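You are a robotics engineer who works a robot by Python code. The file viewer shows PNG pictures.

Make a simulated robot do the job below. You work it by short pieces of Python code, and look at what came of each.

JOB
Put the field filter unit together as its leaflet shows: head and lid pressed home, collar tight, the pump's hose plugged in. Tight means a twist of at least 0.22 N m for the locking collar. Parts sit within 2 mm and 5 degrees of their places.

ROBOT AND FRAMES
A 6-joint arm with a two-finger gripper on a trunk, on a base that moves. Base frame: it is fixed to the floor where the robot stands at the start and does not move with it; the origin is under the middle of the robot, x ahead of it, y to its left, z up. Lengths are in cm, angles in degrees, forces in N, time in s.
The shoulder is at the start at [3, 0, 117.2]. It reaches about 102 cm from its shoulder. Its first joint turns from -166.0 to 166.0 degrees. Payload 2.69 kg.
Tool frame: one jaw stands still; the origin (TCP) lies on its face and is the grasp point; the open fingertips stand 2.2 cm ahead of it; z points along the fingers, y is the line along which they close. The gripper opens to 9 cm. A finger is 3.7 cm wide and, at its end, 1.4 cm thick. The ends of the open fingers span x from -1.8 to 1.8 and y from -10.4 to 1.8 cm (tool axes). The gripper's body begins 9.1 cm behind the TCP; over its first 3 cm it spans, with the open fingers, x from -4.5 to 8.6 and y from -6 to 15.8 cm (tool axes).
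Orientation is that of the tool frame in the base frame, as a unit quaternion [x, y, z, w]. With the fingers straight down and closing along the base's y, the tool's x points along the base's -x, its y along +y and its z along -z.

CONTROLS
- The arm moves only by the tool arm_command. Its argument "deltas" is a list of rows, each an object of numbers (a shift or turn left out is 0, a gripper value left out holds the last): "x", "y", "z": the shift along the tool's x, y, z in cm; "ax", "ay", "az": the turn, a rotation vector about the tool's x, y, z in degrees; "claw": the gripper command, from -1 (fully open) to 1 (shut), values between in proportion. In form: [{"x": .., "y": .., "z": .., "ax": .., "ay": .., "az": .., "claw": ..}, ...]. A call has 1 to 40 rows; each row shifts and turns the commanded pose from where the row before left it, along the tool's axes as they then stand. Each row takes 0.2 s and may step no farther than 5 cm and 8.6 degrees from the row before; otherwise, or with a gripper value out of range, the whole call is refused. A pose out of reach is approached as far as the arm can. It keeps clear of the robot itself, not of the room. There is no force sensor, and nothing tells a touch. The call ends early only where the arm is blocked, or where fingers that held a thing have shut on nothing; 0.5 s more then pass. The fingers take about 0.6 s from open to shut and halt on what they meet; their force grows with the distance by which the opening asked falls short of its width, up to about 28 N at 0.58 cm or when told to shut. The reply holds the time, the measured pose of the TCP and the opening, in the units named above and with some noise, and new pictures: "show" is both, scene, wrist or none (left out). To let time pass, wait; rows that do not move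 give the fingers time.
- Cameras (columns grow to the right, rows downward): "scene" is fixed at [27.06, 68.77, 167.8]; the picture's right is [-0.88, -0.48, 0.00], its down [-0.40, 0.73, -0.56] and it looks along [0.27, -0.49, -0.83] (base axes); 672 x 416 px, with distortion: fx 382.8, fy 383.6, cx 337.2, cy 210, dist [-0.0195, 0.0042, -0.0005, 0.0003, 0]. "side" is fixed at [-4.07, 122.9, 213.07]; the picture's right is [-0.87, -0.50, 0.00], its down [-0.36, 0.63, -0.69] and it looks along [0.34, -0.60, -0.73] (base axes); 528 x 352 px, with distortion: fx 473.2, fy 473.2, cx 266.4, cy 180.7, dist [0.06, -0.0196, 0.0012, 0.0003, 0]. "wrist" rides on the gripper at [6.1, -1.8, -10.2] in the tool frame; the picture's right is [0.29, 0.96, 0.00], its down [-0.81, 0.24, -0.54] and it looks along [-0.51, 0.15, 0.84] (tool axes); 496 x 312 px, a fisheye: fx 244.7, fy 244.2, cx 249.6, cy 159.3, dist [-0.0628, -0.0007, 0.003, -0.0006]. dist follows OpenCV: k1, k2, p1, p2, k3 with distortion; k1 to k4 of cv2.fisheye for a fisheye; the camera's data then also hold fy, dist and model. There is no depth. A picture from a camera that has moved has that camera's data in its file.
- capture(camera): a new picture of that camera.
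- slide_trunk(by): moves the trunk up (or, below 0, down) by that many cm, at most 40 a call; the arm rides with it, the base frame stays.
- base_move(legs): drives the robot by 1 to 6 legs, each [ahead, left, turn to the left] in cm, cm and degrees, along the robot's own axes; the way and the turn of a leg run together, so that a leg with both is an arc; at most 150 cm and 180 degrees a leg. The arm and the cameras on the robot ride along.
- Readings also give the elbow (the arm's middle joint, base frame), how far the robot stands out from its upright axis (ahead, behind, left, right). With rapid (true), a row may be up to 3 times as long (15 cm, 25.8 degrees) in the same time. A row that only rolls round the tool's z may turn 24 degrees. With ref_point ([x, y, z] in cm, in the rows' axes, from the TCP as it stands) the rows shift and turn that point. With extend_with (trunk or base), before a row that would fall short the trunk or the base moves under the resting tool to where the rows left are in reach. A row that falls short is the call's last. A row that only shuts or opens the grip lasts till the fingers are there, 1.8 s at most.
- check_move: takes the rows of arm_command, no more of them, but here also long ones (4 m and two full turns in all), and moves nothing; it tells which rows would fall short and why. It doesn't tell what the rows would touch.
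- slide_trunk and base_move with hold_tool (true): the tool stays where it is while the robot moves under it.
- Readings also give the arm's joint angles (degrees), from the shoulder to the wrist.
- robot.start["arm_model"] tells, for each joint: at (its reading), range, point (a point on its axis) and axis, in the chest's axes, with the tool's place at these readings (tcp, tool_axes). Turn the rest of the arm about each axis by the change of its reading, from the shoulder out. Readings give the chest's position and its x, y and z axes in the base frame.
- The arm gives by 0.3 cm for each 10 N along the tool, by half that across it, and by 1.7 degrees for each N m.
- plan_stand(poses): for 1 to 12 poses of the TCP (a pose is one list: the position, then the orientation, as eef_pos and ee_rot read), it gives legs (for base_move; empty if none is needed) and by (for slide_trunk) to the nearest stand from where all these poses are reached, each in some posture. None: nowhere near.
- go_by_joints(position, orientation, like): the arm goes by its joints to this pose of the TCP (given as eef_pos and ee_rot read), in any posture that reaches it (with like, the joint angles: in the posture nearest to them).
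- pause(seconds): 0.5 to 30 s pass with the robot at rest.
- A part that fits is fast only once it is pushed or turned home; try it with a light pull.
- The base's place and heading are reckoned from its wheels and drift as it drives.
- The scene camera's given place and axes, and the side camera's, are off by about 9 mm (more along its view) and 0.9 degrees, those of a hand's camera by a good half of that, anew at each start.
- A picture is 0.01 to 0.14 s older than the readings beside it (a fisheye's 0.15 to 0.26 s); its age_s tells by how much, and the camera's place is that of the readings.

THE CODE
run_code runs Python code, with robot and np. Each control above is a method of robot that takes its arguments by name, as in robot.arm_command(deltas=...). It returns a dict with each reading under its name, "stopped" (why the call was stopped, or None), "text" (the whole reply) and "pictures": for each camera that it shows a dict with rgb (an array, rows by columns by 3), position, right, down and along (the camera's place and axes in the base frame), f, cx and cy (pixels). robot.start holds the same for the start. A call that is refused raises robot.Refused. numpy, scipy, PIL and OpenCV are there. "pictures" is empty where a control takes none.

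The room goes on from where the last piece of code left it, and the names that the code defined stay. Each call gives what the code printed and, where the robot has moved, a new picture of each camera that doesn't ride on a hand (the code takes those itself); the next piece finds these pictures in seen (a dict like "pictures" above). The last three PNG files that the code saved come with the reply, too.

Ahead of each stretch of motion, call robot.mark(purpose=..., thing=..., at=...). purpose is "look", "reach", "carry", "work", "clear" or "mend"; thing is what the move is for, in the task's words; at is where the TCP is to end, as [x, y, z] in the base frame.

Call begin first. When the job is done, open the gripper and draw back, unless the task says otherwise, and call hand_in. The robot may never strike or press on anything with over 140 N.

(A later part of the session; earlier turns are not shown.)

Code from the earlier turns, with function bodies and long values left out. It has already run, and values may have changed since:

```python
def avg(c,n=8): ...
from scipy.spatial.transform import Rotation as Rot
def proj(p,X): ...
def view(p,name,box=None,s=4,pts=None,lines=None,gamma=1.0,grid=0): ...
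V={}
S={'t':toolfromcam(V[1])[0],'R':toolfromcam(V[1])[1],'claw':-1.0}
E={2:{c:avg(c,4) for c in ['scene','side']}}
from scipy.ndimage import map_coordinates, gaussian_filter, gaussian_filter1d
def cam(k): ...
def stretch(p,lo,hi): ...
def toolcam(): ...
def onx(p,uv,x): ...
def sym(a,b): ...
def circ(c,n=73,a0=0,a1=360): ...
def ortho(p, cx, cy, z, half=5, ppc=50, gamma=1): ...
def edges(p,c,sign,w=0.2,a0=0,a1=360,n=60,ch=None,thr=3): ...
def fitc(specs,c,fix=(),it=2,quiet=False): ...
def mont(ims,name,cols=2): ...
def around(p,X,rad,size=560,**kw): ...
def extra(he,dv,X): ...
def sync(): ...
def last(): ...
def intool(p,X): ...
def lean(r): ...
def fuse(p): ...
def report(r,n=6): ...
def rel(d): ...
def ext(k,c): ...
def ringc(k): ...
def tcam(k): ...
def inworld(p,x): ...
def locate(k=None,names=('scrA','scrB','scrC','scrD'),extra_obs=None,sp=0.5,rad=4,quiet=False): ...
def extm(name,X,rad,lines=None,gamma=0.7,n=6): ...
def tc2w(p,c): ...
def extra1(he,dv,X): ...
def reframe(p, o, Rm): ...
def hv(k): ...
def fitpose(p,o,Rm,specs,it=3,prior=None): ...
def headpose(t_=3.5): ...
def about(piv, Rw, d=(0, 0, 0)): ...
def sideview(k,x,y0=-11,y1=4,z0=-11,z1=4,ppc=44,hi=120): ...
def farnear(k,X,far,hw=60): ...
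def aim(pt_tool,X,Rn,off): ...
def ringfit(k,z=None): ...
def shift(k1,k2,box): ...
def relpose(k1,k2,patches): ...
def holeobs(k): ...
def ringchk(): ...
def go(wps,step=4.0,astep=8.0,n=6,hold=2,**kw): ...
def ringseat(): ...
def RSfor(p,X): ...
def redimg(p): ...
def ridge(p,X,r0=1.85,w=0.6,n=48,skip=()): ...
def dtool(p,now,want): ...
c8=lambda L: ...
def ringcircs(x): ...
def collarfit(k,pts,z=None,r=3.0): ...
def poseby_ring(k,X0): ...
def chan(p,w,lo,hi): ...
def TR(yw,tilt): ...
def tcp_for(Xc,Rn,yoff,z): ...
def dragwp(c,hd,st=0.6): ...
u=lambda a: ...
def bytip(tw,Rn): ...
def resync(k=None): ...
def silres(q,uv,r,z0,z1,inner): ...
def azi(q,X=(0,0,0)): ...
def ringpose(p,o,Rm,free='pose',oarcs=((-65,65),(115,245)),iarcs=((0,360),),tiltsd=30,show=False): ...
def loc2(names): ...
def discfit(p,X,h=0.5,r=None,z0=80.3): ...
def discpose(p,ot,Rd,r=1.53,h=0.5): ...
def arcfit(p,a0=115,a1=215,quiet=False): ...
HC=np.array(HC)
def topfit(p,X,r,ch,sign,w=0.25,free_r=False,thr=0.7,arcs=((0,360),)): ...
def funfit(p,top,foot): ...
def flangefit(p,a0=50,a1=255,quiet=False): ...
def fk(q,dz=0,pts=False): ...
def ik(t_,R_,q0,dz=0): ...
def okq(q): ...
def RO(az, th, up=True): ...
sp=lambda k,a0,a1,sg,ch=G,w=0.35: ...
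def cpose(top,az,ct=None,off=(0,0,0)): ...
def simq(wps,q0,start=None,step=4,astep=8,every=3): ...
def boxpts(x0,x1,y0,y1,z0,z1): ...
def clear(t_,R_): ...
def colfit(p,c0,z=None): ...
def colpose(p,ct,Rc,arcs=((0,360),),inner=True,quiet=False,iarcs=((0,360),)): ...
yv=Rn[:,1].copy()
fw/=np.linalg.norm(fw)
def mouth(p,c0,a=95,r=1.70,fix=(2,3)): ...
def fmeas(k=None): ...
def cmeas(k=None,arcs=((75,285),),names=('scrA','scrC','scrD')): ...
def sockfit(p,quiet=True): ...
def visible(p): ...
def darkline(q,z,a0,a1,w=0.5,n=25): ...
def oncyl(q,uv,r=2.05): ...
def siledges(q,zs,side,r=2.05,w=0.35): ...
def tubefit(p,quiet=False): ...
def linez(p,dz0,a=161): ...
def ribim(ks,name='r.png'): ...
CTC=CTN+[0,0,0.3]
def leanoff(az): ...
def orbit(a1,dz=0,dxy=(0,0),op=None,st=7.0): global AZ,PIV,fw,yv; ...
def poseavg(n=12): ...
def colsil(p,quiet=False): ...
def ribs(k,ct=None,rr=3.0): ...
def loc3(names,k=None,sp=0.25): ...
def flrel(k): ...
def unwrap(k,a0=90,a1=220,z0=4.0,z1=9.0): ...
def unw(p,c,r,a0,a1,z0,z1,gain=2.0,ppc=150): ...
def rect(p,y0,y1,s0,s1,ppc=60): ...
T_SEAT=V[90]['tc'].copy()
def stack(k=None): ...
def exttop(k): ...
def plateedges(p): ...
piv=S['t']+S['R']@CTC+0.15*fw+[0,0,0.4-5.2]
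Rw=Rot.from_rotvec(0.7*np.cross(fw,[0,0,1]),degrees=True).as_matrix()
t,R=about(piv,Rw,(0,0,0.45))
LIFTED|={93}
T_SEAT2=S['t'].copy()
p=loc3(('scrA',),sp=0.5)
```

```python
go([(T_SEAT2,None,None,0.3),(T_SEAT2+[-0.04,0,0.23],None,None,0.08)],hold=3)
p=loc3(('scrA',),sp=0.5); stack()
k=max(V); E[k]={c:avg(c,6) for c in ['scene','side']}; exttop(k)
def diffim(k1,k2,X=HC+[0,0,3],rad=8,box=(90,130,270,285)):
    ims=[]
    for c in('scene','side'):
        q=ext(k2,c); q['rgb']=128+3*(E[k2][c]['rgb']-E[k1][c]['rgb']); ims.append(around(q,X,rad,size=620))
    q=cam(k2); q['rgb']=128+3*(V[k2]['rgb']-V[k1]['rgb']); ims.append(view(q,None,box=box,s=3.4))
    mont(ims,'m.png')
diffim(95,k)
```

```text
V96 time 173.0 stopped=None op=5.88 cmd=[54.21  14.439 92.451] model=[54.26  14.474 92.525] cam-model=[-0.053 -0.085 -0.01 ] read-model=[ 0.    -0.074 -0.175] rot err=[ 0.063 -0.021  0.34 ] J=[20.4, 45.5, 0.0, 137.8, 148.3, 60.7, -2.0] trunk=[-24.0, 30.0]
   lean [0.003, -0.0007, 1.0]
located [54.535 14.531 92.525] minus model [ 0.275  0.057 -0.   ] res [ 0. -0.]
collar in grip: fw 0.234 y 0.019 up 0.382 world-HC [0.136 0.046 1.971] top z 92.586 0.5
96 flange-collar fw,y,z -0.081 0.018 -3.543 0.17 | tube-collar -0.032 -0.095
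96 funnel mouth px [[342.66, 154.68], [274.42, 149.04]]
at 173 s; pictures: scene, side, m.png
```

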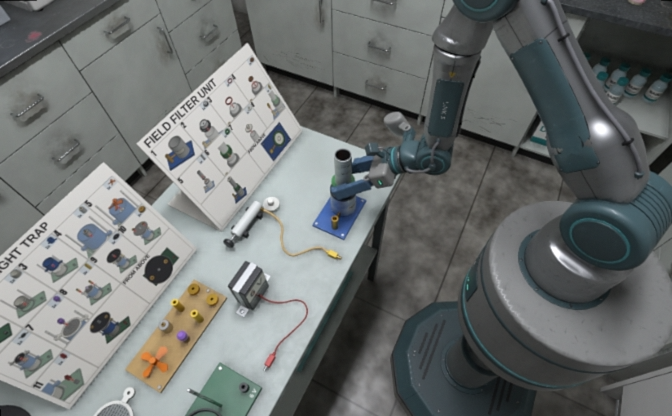

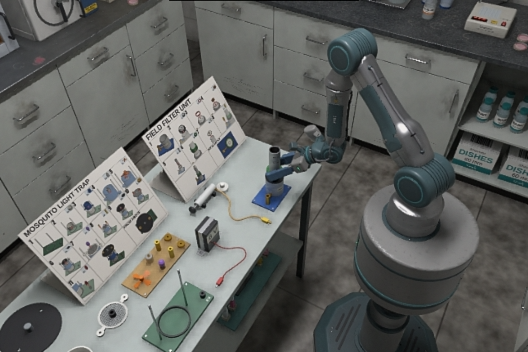

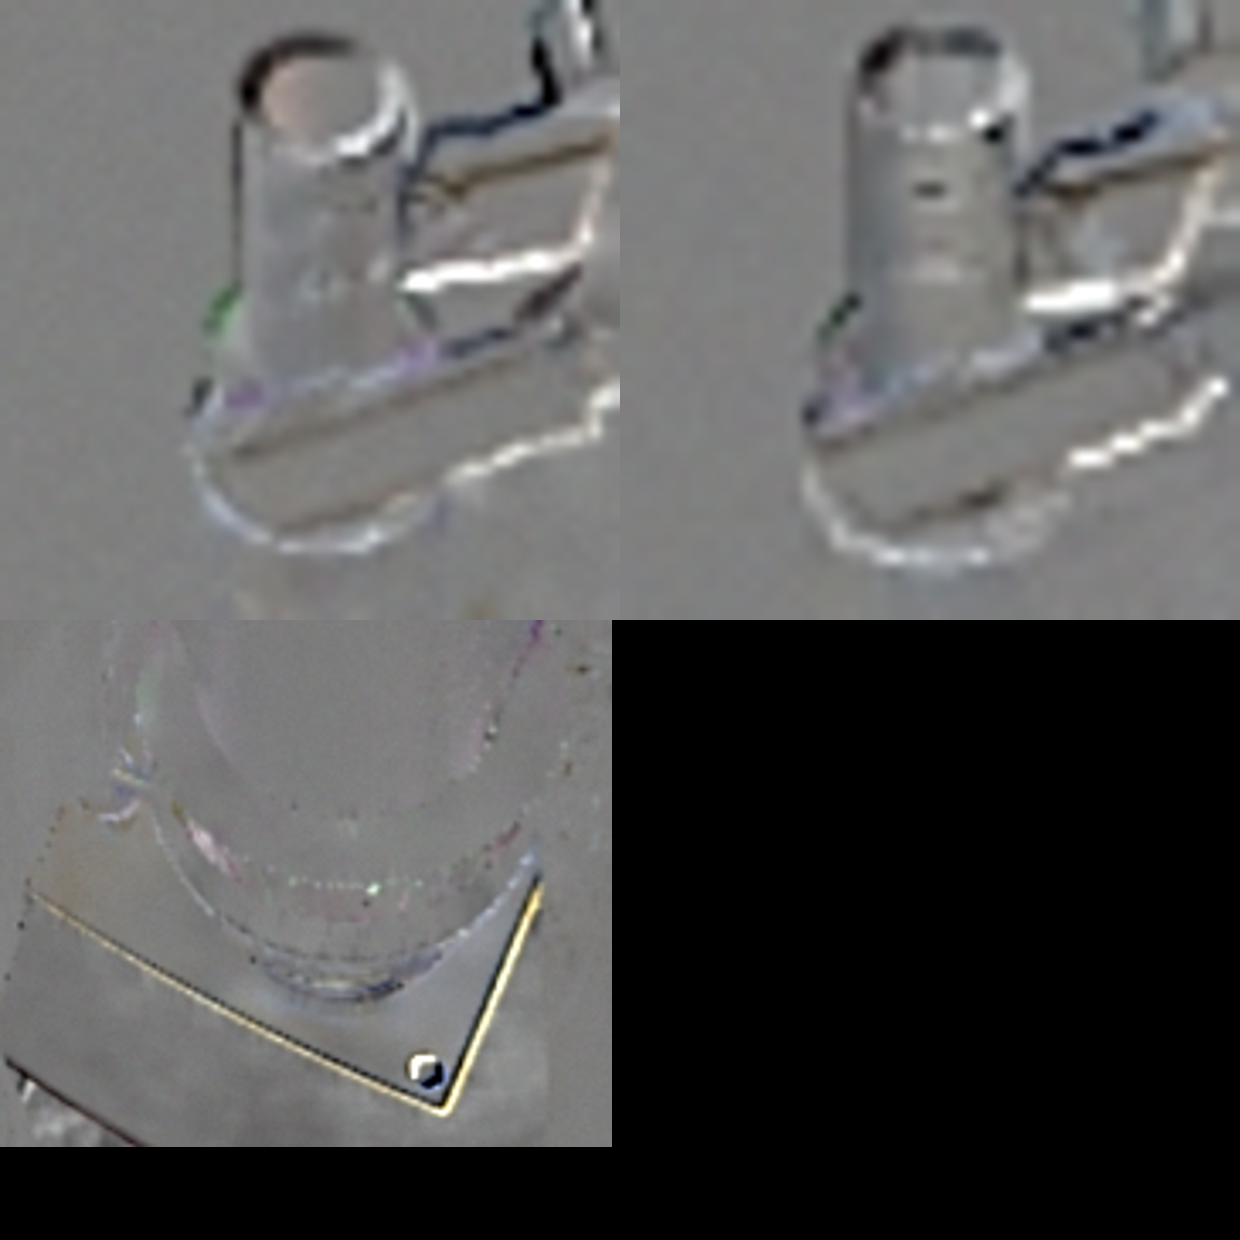

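```python
ims=[]
for k in (56,57,66,67):
    q=cam(k); a=azi(q,HC)+180; ims.append(unw(q,[HC[0],HC[1],88.4],3.42,a-60,a+60,-2,2,1.6,200))
mont(ims,'m.png',cols=4)
mont([around(cam(k),np.array([HC[0],HC[1]-2,88.4]),4.5,size=620,gamma=0.55) for k in (56,57,47,48)],'w.png')
mont([around(cam(k),np.array([55,59.6,82]),5,size=620,gamma=0.55) for k in (2,3)]+[around(cam(k),np.array([HC[0],HC[1],88.4]),5,size=620,gamma=0.55) for k in (15,16)],'w2.png')
```

```text
at 173 s; pictures: m.png, w.png, w2.png
```

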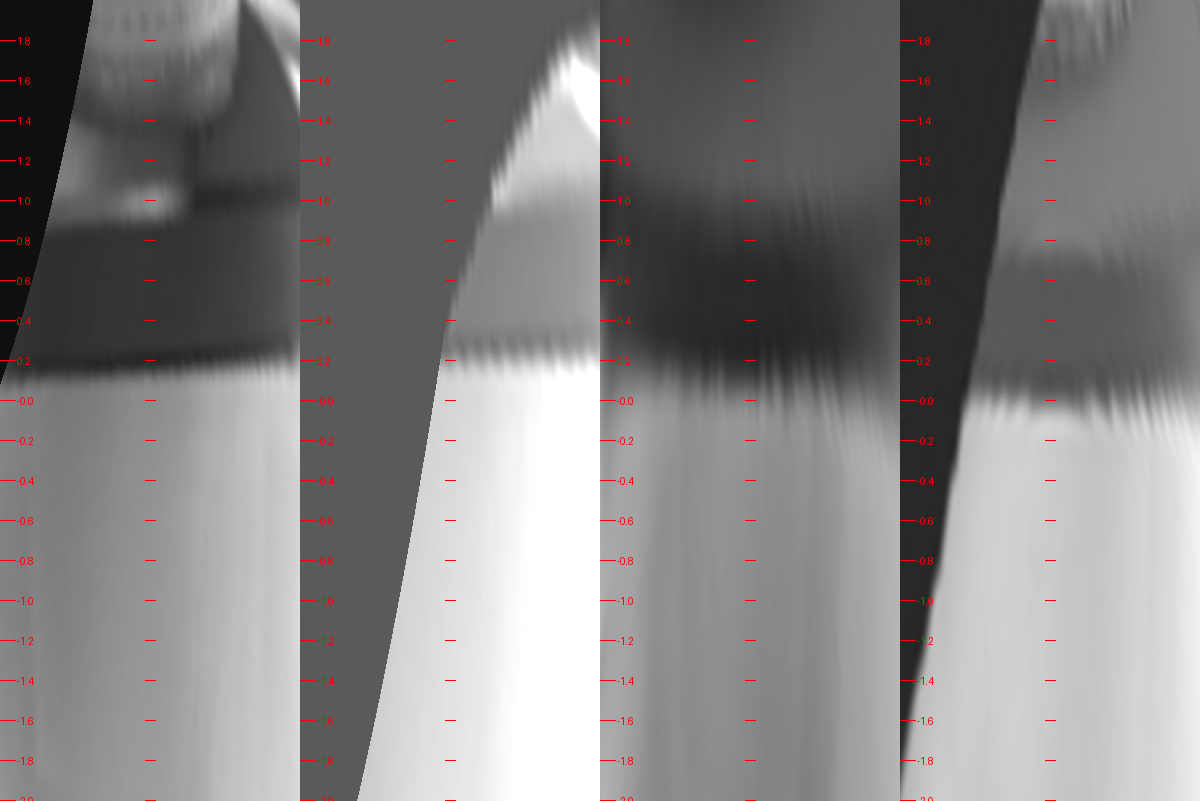

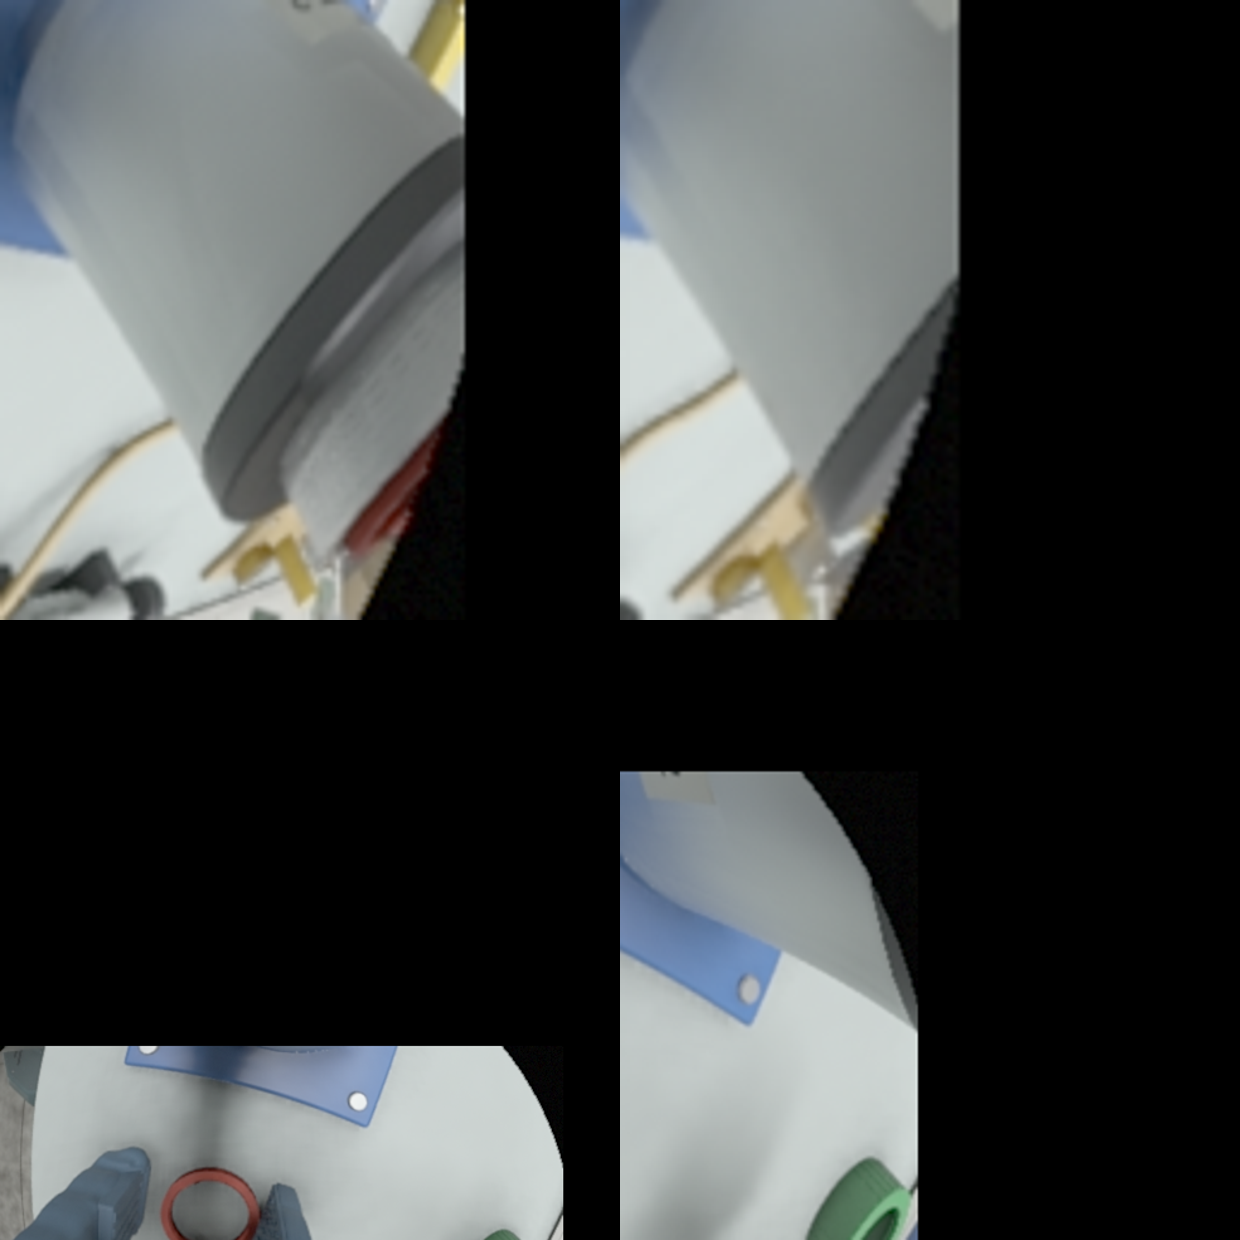

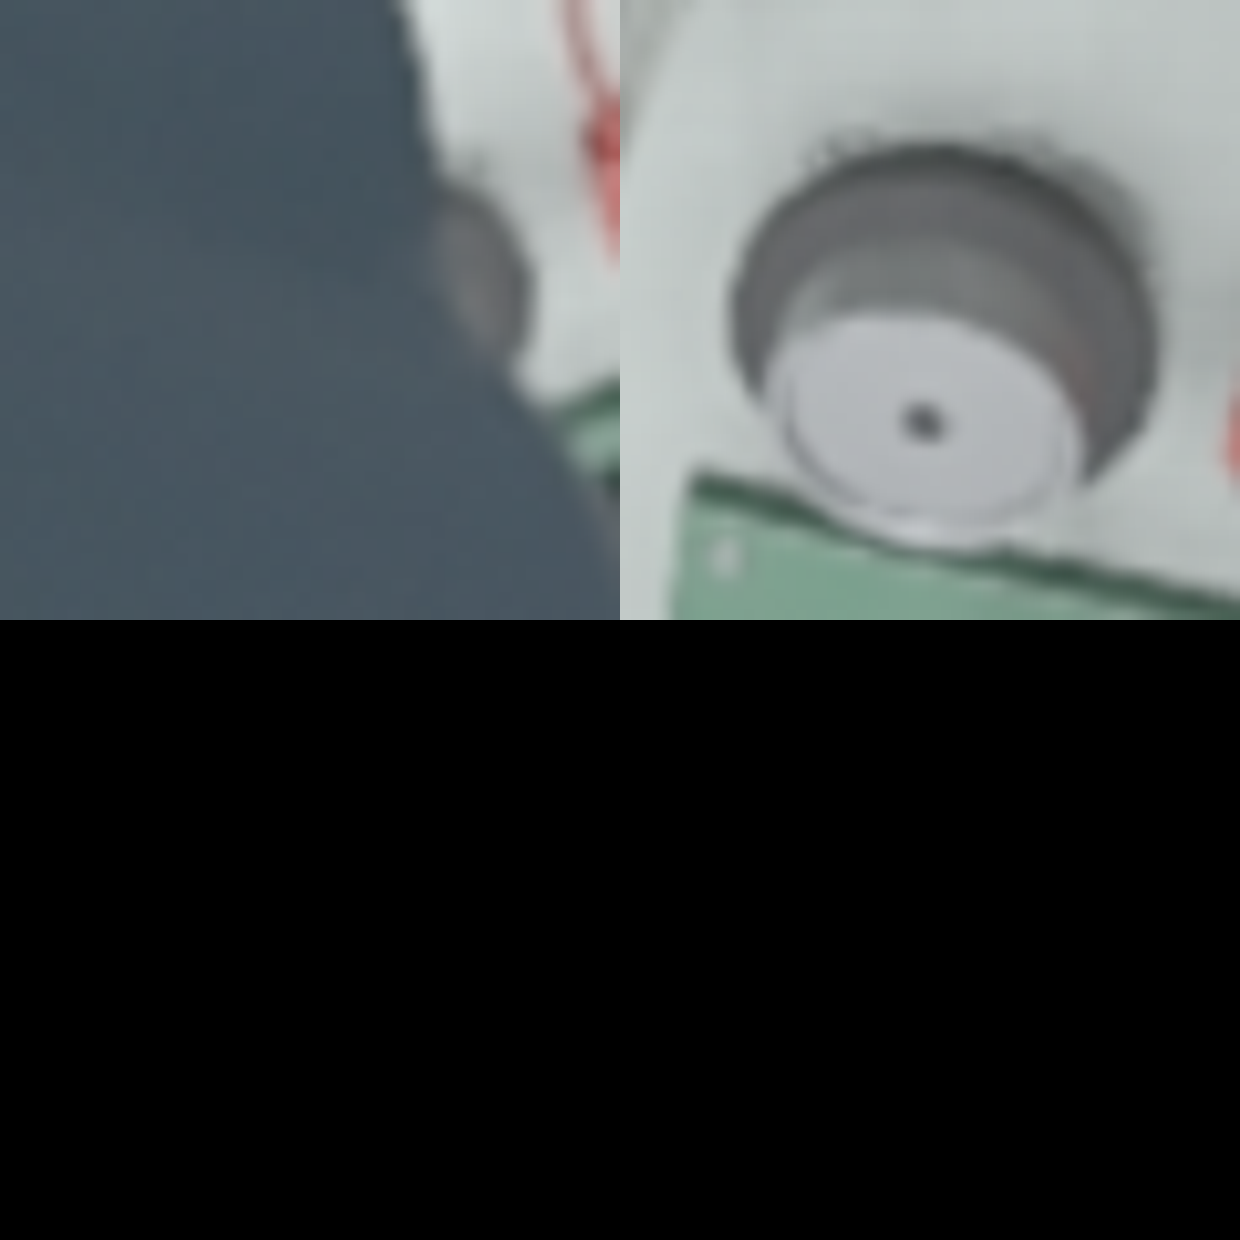

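```python
print(sorted(k for k in E if not isinstance(k,str)))
def flx(k,c):
    q=ext(k,c); a=azi(q,HC)+180; g=q['rgb'].mean(2); out=[]
    for a0,a1,z in ((-100,-70,88.8),(70,100,88.8),(-30,30,88.45)):
        A=np.radians(a+np.linspace(a0,a1,25)); rs=np.linspace(2.95,4.1,47)
        P_=np.array([map_coordinates(g,proj(q,np.c_[HC[0]+rs*np.cos(t_),HC[1]+rs*np.sin(t_),np.full(47,z)]).T[::-1],order=1) for t_ in A]).mean(0)
        i0=P_.argmin(); m=(P_[i0]+P_[-5:].mean())/2; i=i0+np.argmax(P_[i0:]>m); out.append(np.interp(m,P_[i-1:i+1],rs[i-1:i+1]) if i>0 else np.nan)
    return np.round(out,2)
for k in (52,56,64,69,70,71,84,86,87,88,89,90,91,94,95,96): print(k,flx(k,'scene'),flx(k,'side'))
ims=[]
for k in (87,88,90,94,95,96):
    q=ext(k,'scene'); q['rgb']=128+3*(E[k]['scene']['rgb']-E[71]['scene']['rgb']); ims.append(around(q,HC+[0,0,-1],5,size=420))
mont(ims,'m.png',cols=3)
```

```text
[2, 3, 4, 7, 8, 9, 15, 16, 17, 18, 19, 20, 21, 22, 23, 24, 25, 26, 28, 31, 36, 45, 49, 50, 51, 52, 56, 64, 69, 70, 71, 73, 82, 84, 86, 87, 88, 89, 90, 91, 92, 93, 94, 95, 96]
52 [3.33 3.43 3.38] [3.42 3.46 3.41]
56 [3.41 3.5  3.45] [3.43 3.55 3.46]
64 [3.33 3.4  3.39] [3.45 3.43 3.43]
69 [3.43 3.43 3.39] [3.45 3.45 3.44]
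70 [3.43 3.43 3.39] [3.45 3.46 3.45]
71 [3.43 3.44 3.44] [3.45 3.45 3.49]
84 [3.53 4.1  3.47] [3.45 4.1  3.47]
86 [4.02 3.44 3.38] [3.54 3.45 3.43]
87 [3.78 3.45 3.44] [3.59 3.49 3.48]
88 [3.41 4.1  3.48] [3.41 3.81 3.51]
89 [3.42 3.86 3.53] [3.43 3.65 3.51]
90 [3.51 3.71 3.46] [3.49 3.5  3.46]
91 [3.5  3.54 3.36] [3.47 3.45 3.4 ]
94 [3.46 3.74 3.35] [3.43 3.54 3.39]
95 [3.47 3.76 3.45] [3.47 3.53 3.46]
96 [3.46 3.74 3.34] [3.45 3.51 3.35]
at 173 s; pictures: m.png
```

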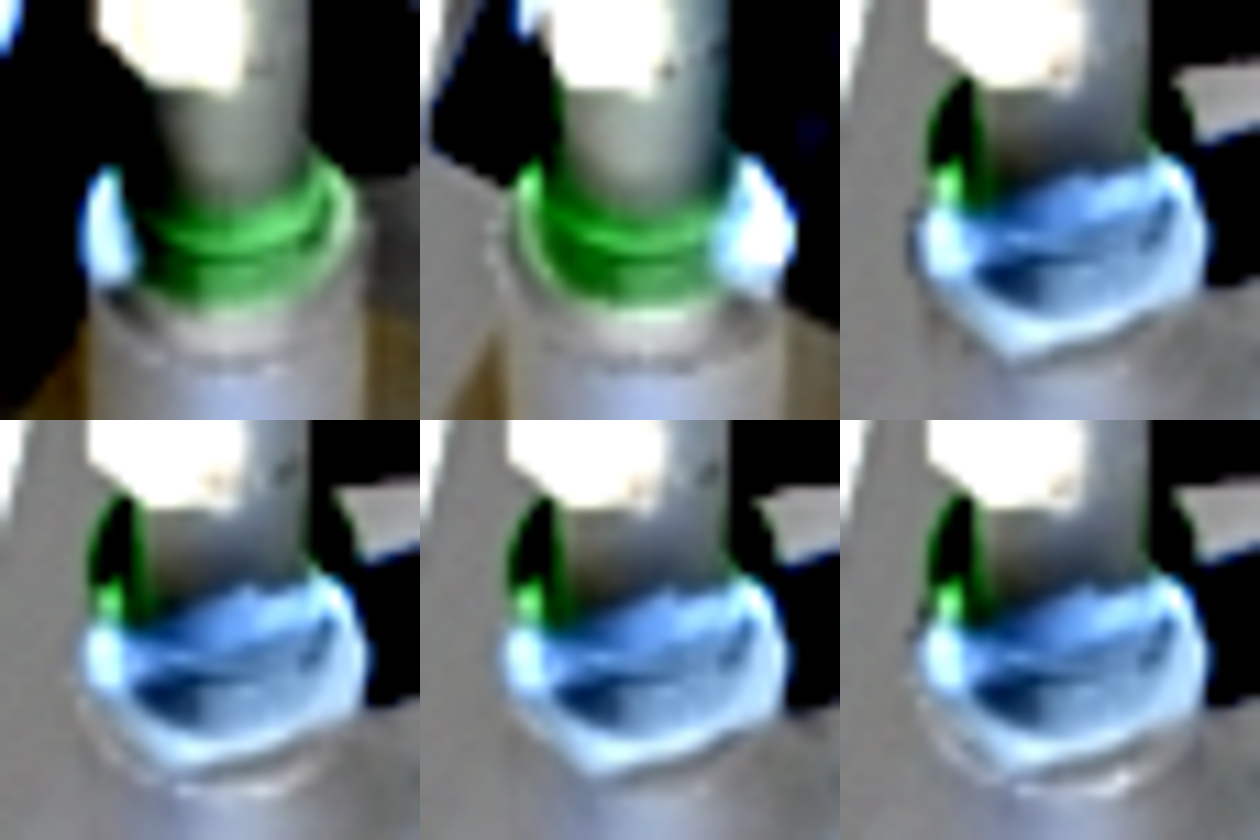

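```python
robot.mark(purpose='mend',thing='head',at=list(T_SEAT2+[0,0,4.8]))
piv=S['t']+S['R']@CTC+0.15*fw+[0,0,0.4-5.2]
Rw=Rot.from_rotvec(0.75*np.cross([0,0,1],yv)+0.2*np.cross(fw,[0,0,1]),degrees=True).as_matrix()
t,R=about(piv,Rw,(0,0,0))
go([(t+[0,0,1.8],R,None,0.45),(t+[0,0,4.6],R,None,1.0)],hold=3)
k=max(V); LIFTED|={k}
p=loc3(('scrA','scrD'),sp=0.3); stack()
view(p,'w.png',s=2.6,gamma=0.8,lines=[circ([HC[0],HC[1],88.45,3.42])])
extm('e.png',HC+[0,0,1],7,gamma=0.55); exttop(k)
```

```text
V97 time 175.7 stopped=None op=5.88 cmd=[54.206 14.368 97.014] model=[54.246 14.4   97.094] cam-model=[-0.055  0.006  0.12 ] read-model=[ 0.084 -0.08  -0.094] rot err=[-0.172 -0.224  0.401] J=[20.6, 37.3, 0.0, 139.8, 145.8, 55.8, 2.4] trunk=[-24.0, 30.0]
   lean [0.0029, -0.0007, 1.0]
located [54.558 14.405 97.106] minus model [0.312 0.005 0.012] res [-0.01  0.02  0.02 -0.03]
collar in grip: fw 0.234 y 0.020 up 0.384 world-HC [ 0.158 -0.082  6.574] top z 97.19 0.47
97 flange-collar fw,y,z -0.052 -0.02 -3.411 0.52 | tube-collar -0.076 -0.049
97 funnel mouth px [[343.04, 139.79], [275.3, 138.86]]
at 176 s; pictures: scene, side, w.png, e.png
```

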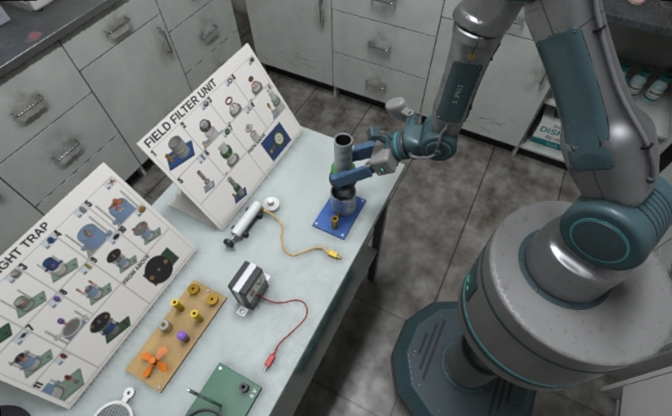

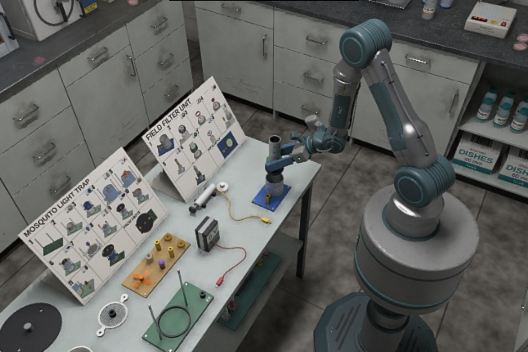

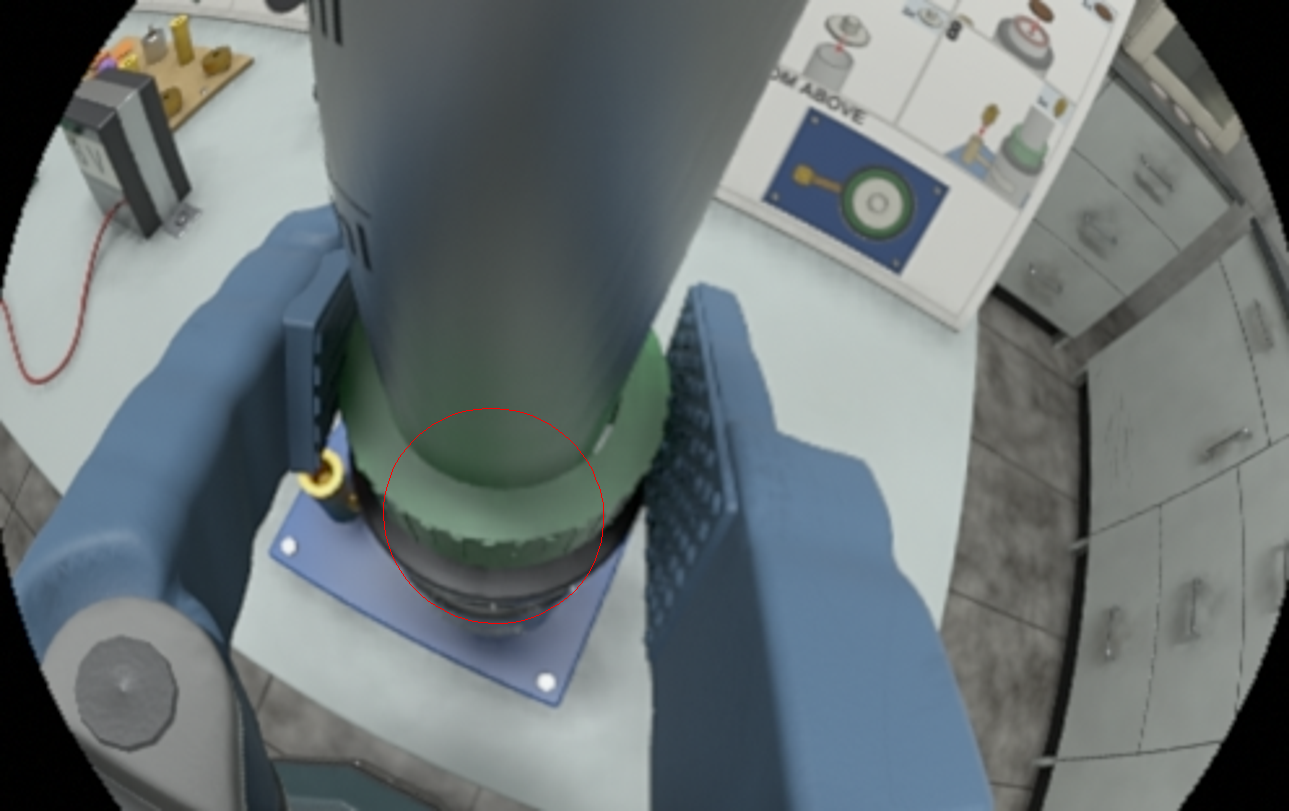

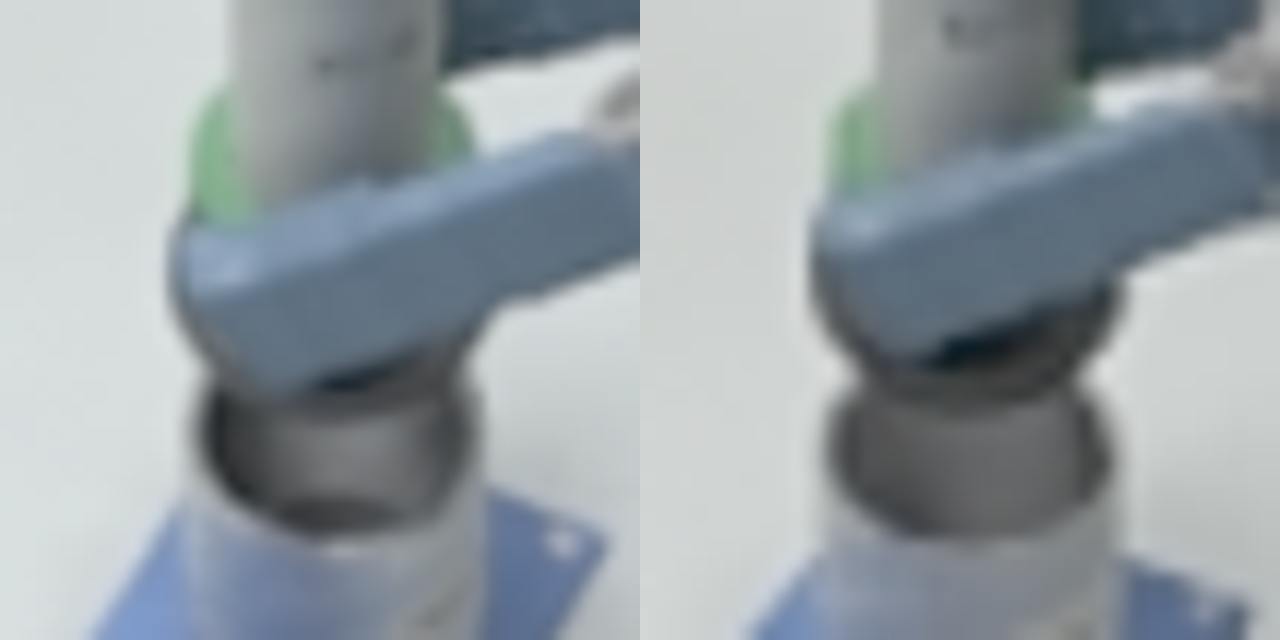

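```python
robot.mark(purpose='mend',thing='head',at=list(T_SEAT2))
go([([54.17,14.41,94.6],None,None,0.8),([54.17,14.41,93.85],None,None,0.25)])
def st2():
    k=max(V); p=loc3(('scrA',),sp=0.5); stack(); E[k]={c:avg(c,6) for c in ['scene','side']}
    if V[k]['tc'][2]>92.6: LIFTED.add(k)
    exttop(k); print('flange',flx(k,'scene'),flx(k,'side')); return p
p=st2()
```

```text
V98 time 177.6 stopped=None op=5.88 cmd=[54.17 14.41 93.85] model=[54.211 14.435 93.929] cam-model=[-0.     0.081  0.024] read-model=[ 0.309  0.155 -0.139] rot err=[0.17  0.049 0.372] J=[20.5, 42.9, 0.0, 138.5, 147.2, 59.2, 0.1] trunk=[-24.0, 30.0]
   lean [0.0029, -0.0008, 1.0]
located [54.549 14.644 93.926] minus model [ 0.339  0.209 -0.003] res [-0. -0.]
collar in grip: fw 0.229 y 0.018 up 0.363 world-HC [0.144 0.157 3.394] top z 94.009 0.5
98 flange-collar fw,y,z -0.116 -0.005 -4.14 0.6 | tube-collar -0.051 0.004
98 funnel mouth px [[342.63, 150.0], [274.58, 145.34]]
flange [3.45 3.32 3.31] [3.38 3.39 3.38]
at 178 s; pictures: scene, side
```

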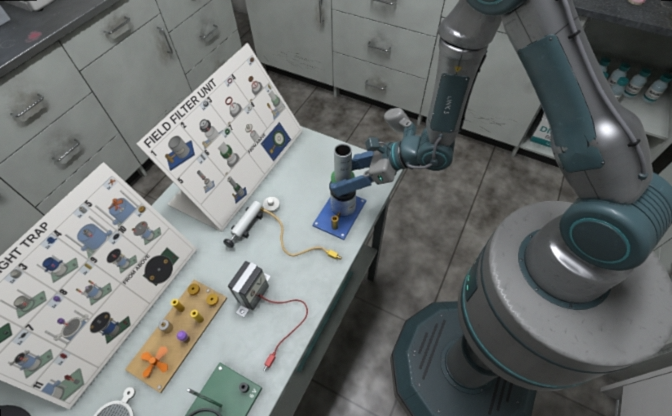

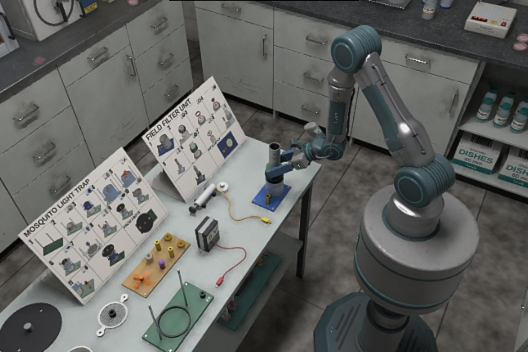

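```python
go([(rel([-0.05,-0.12,-0.12]),None,None,0.25)])
p=st2()
```

```text
V99 time 178.3 stopped=None op=5.88 cmd=[54.12 14.29 93.73] model=[54.161 14.315 93.809] cam-model=[ 0.125  0.061 -0.072] read-model=[ 0.219  0.125 -0.289] rot err=[0.177 0.014 0.255] J=[20.6, 43.4, 0.0, 138.2, 147.1, 59.4, 0.0] trunk=[-24.0, 30.0]
   lean [0.0029, -0.0008, 1.0]
located [54.588 14.517 93.789] minus model [ 0.427  0.202 -0.02 ] res [-0. -0.]
collar in grip: fw 0.228 y 0.015 up 0.380 world-HC [0.186 0.035 3.274] top z 93.889 0.52
99 flange-collar fw,y,z -0.123 -0.025 -4.44 0.5 | tube-collar -0.064 0.007
99 funnel mouth px [[342.76, 150.4], [274.54, 145.33]]
flange [3.43 3.34 3.31] [3.38 3.4  3.38]
at 178 s; pictures: scene, side
```

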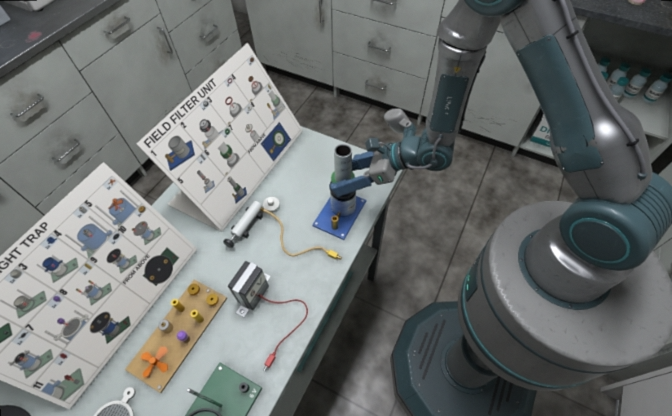

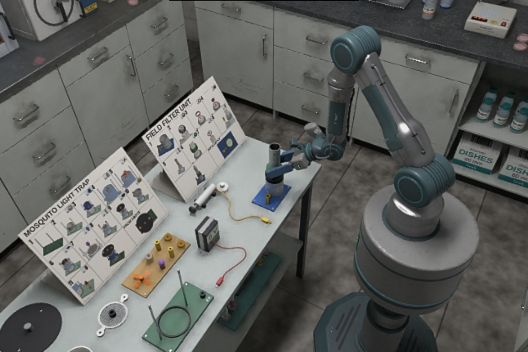

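```python
go([(rel([-0.1,-0.02,-0.03]),None,None,0.25),(rel([-0.1,-0.02,-0.03]),None),(rel([-0.1,-0.02,-0.7]),None,None,0.12)])
p=st2()
```

```text
V100 time 180.4 stopped=None op=5.88 cmd=[54.02 14.27 93.03] model=[54.07  14.296 93.104] cam-model=[0.169 0.053 0.078] read-model=[ 0.1   -0.006 -0.074] rot err=[0.306 0.054 0.251] J=[20.9, 44.3, 0.0, 138.1, 147.1, 60.1, -0.6] trunk=[-24.0, 30.0]
   lean [0.003, -0.0008, 1.0]
located [54.359 14.411 93.12 ] minus model [0.289 0.116 0.017] res [ 0. -0.]
collar in grip: fw 0.231 y 0.018 up 0.372 world-HC [-0.039 -0.073  2.604] top z 93.219 0.37
100 flange-collar fw,y,z -0.073 -0.051 -3.539 0.21 | tube-collar -0.06 0.025
100 funnel mouth px [[343.47, 152.17], [275.1, 147.66]]
flange [3.36 3.5  3.33] [3.31 3.49 3.38]
at 180 s; pictures: scene, side
```

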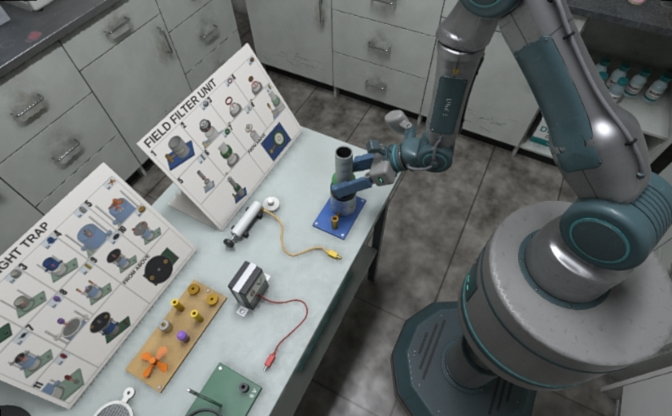

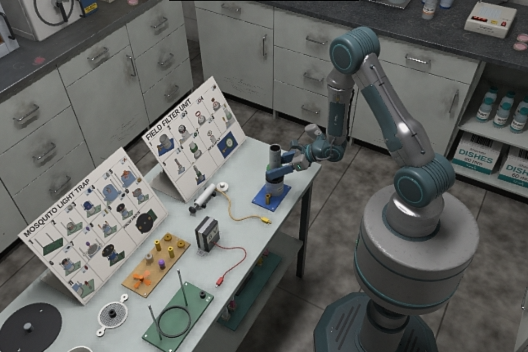

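```python
go([(rel([0.08,0.05,-0.35]),None,None,0.12)])
p=st2()
```

```text
V101 time 181.7 stopped=None op=5.88 cmd=[54.1  14.32 92.68] model=[54.159 14.346 92.748] cam-model=[ 0.039 -0.065  0.05 ] read-model=[ 0.121 -0.086 -0.048] rot err=[ 0.23  -0.106  0.306] J=[20.8, 45.1, 0.0, 137.9, 147.3, 60.6, -0.9] trunk=[-24.0, 30.0]
   lean [0.0031, -0.0008, 1.0]
located [54.447 14.454 92.758] minus model [0.288 0.108 0.01 ] res [ 0. -0.]
collar in grip: fw 0.232 y 0.016 up 0.358 world-HC [ 0.047 -0.028  2.221] top z 92.836 0.42
101 flange-collar fw,y,z -0.049 -0.036 -3.515 0.12 | tube-collar -0.113 0.024
101 funnel mouth px [[343.49, 153.32], [275.23, 148.61]]
flange [3.42 3.57 3.35] [3.39 3.49 3.41]
at 182 s; pictures: scene, side
```

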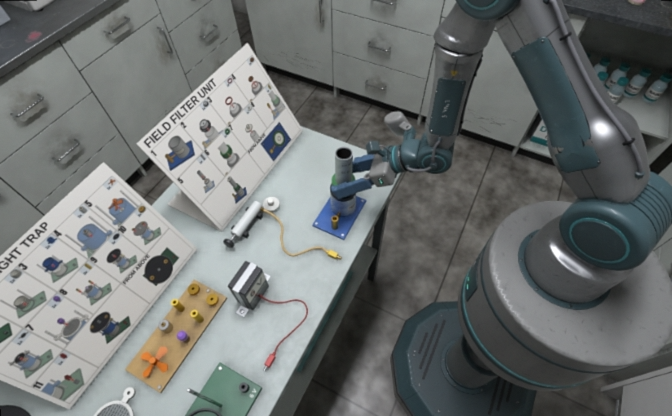

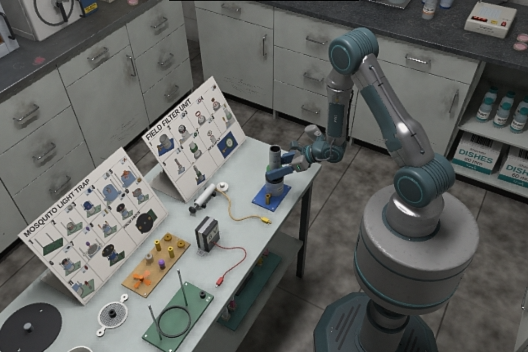

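```python
go([(rel([0.04,0.02,-0.3]),None,None,0.1)])
p=st2()
```

```text
V102 time 183.0 stopped=None op=5.88 cmd=[54.14 14.34 92.38] model=[54.19  14.366 92.454] cam-model=[-0.02  -0.004 -0.035] read-model=[ 0.06  -0.076 -0.184] rot err=[ 0.156 -0.003  0.363] J=[20.8, 45.5, 0.0, 137.7, 147.4, 60.7, -1.0] trunk=[-24.0, 30.0]
   lean [0.003, -0.0008, 1.0]
located [54.494 14.495 92.445] minus model [ 0.304  0.129 -0.008] res [ 0. -0.]
collar in grip: fw 0.233 y 0.018 up 0.363 world-HC [0.093 0.01  1.912] top z 92.527 0.43
102 flange-collar fw,y,z -0.06 -0.035 -3.513 0.15 | tube-collar -0.095 0.016
102 funnel mouth px [[343.24, 154.06], [274.99, 149.69]]
flange [3.45 3.61 3.31] [3.44 3.48 3.38]
at 183 s; pictures: scene, side
```

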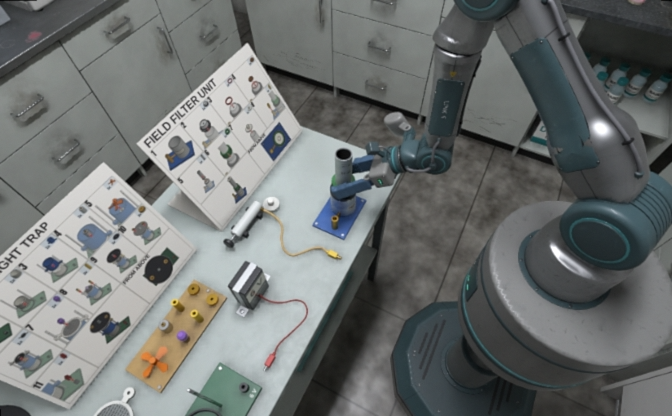

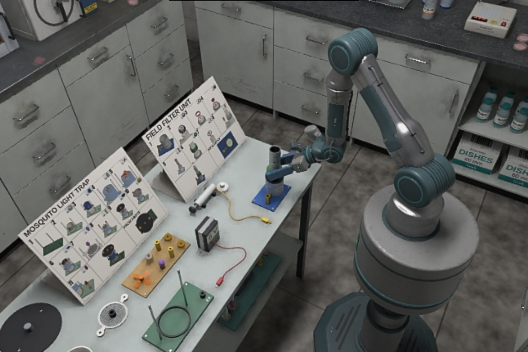

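```python
T0=S['t'].copy(); T0[2]=92.2; RP0=S['R'].copy()
def pressed(F):
    # commanded pose that leaves the hand where it is under an axial force F on the collar
    return (T0+0.011*F*fw+[0,0,-0.026*F], Rot.from_rotvec(-0.027*F*np.cross([0,0,1],yv),degrees=True).as_matrix()@RP0,None,0.2)
robot.mark(purpose='work',thing='head',at=list(pressed(45)[0]))
go([pressed(12)])
p=st2()
go([pressed(30)])
p=st2()
```

```text
V103 time 184.2 stopped=None op=5.88 cmd=[54.269 14.367 91.888] model=[54.227 14.376 92.015] cam-model=[0.045 0.014 0.136] read-model=[ 0.143 -0.106  0.085] rot err=[0.28  0.059 0.491] J=[20.6, 45.9, 0.0, 137.3, 147.6, 60.6, -1.4] trunk=[-24.0, 30.0]
   lean [0.002, -0.001, 1.0]
located [54.523 14.476 92.042] minus model [0.296 0.1   0.028] res [ 0. -0.]
collar in grip: fw 0.232 y 0.018 up 0.356 world-HC [ 0.116 -0.012  1.492] top z 92.107 0.45
103 flange-collar fw,y,z -0.069 -0.022 -3.475 0.13 | tube-collar -0.073 -0.009
103 funnel mouth px [[342.95, 154.91], [274.81, 149.57]]
flange [3.47 3.74 3.45] [3.47 3.54 3.45]
V104 time 185.3 stopped=None op=5.88 cmd=[54.463 14.409 91.42 ] model=[54.275 14.445 91.636] cam-model=[-0.048 -0.255  0.556] read-model=[ 0.105 -0.175  0.444] rot err=[ 0.965 -0.069  0.711] J=[20.7, 46.3, 0.0, 136.9, 147.2, 60.8, -1.1] trunk=[-24.0, 30.0]
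   lean [0.0004, -0.0007, 1.0]
located [54.525 14.459 91.751] minus model [0.25  0.014 0.115] res [ 0. -0.]
collar in grip: fw 0.234 y 0.017 up 0.361 world-HC [ 0.108 -0.031  1.212] top z 91.827 0.47
104 flange-collar fw,y,z -0.065 -0.031 -3.489 0.13 | tube-collar -0.091 -0.011
104 funnel mouth px [[342.94, 154.93], [274.75, 149.6]]
flange [3.47 3.76 3.45] [3.47 3.52 3.46]
at 185 s; pictures: scene, side
```

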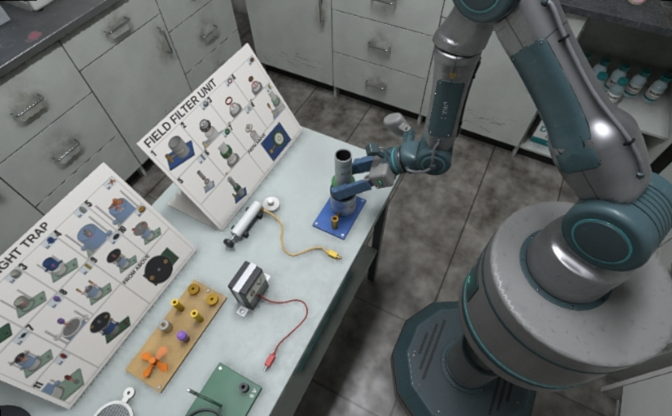

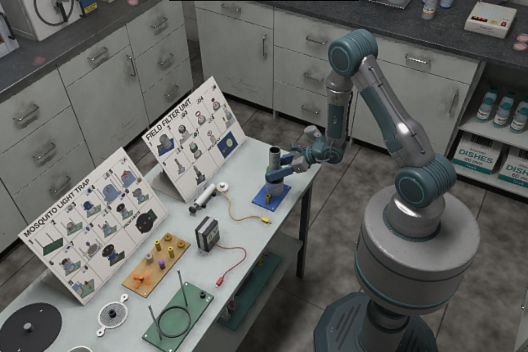

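```python
go([pressed(48)])
p=st2()
go([pressed(2)],hold=3)
p=st2()
diffim(104,max(V))
```

```text
V105 time 186.4 stopped=None op=5.93 cmd=[54.656 14.45  90.952] model=[54.388 14.477 91.217] cam-model=[-0.108  0.159  0.904] read-model=[-0.088 -0.077  0.773] rot err=[ 1.421 -0.16   0.405] J=[20.6, 46.7, 0.0, 136.8, 147.7, 61.3, -1.4] trunk=[-24.0, 30.0]
   lean [-0.0005, -0.0008, 1.0]
located [54.567 14.429 91.413] minus model [ 0.179 -0.048  0.195] res [ 0. -0.]
collar in grip: fw 0.231 y 0.011 up 0.470 world-HC [ 0.158 -0.053  0.978] top z 91.593 0.46
105 flange-collar fw,y,z -0.073 -0.019 -3.494 0.21 | tube-collar -0.079 -0.012
105 funnel mouth px [[342.92, 154.92], [274.75, 149.6]]
flange [3.48 3.77 3.45] [3.47 3.54 3.47]
V106 time 188.5 stopped=None op=5.89 cmd=[54.162 14.345 92.148] model=[54.212 14.371 92.222] cam-model=[ 0.086 -0.097  0.012] read-model=[ 0.098 -0.061  0.038] rot err=[-0.202 -0.313  0.136] J=[20.6, 46.0, 0.0, 137.6, 148.2, 61.3, -1.7] trunk=[-24.0, 30.0]
   lean [0.003, -0.0008, 1.0]
located [54.541 14.506 92.22 ] minus model [ 0.329  0.135 -0.002] res [-0. -0.]
collar in grip: fw 0.235 y 0.019 up 0.504 world-HC [0.149 0.023 1.802] top z 92.418 0.42
106 flange-collar fw,y,z -0.082 -0.005 -3.526 0.14 | tube-collar -0.091 -0.038
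106 funnel mouth px [[342.83, 154.51], [274.7, 149.44]]
flange [3.47 3.73 3.32] [3.47 3.51 3.38]
at 189 s; pictures: scene, side, m.png
```

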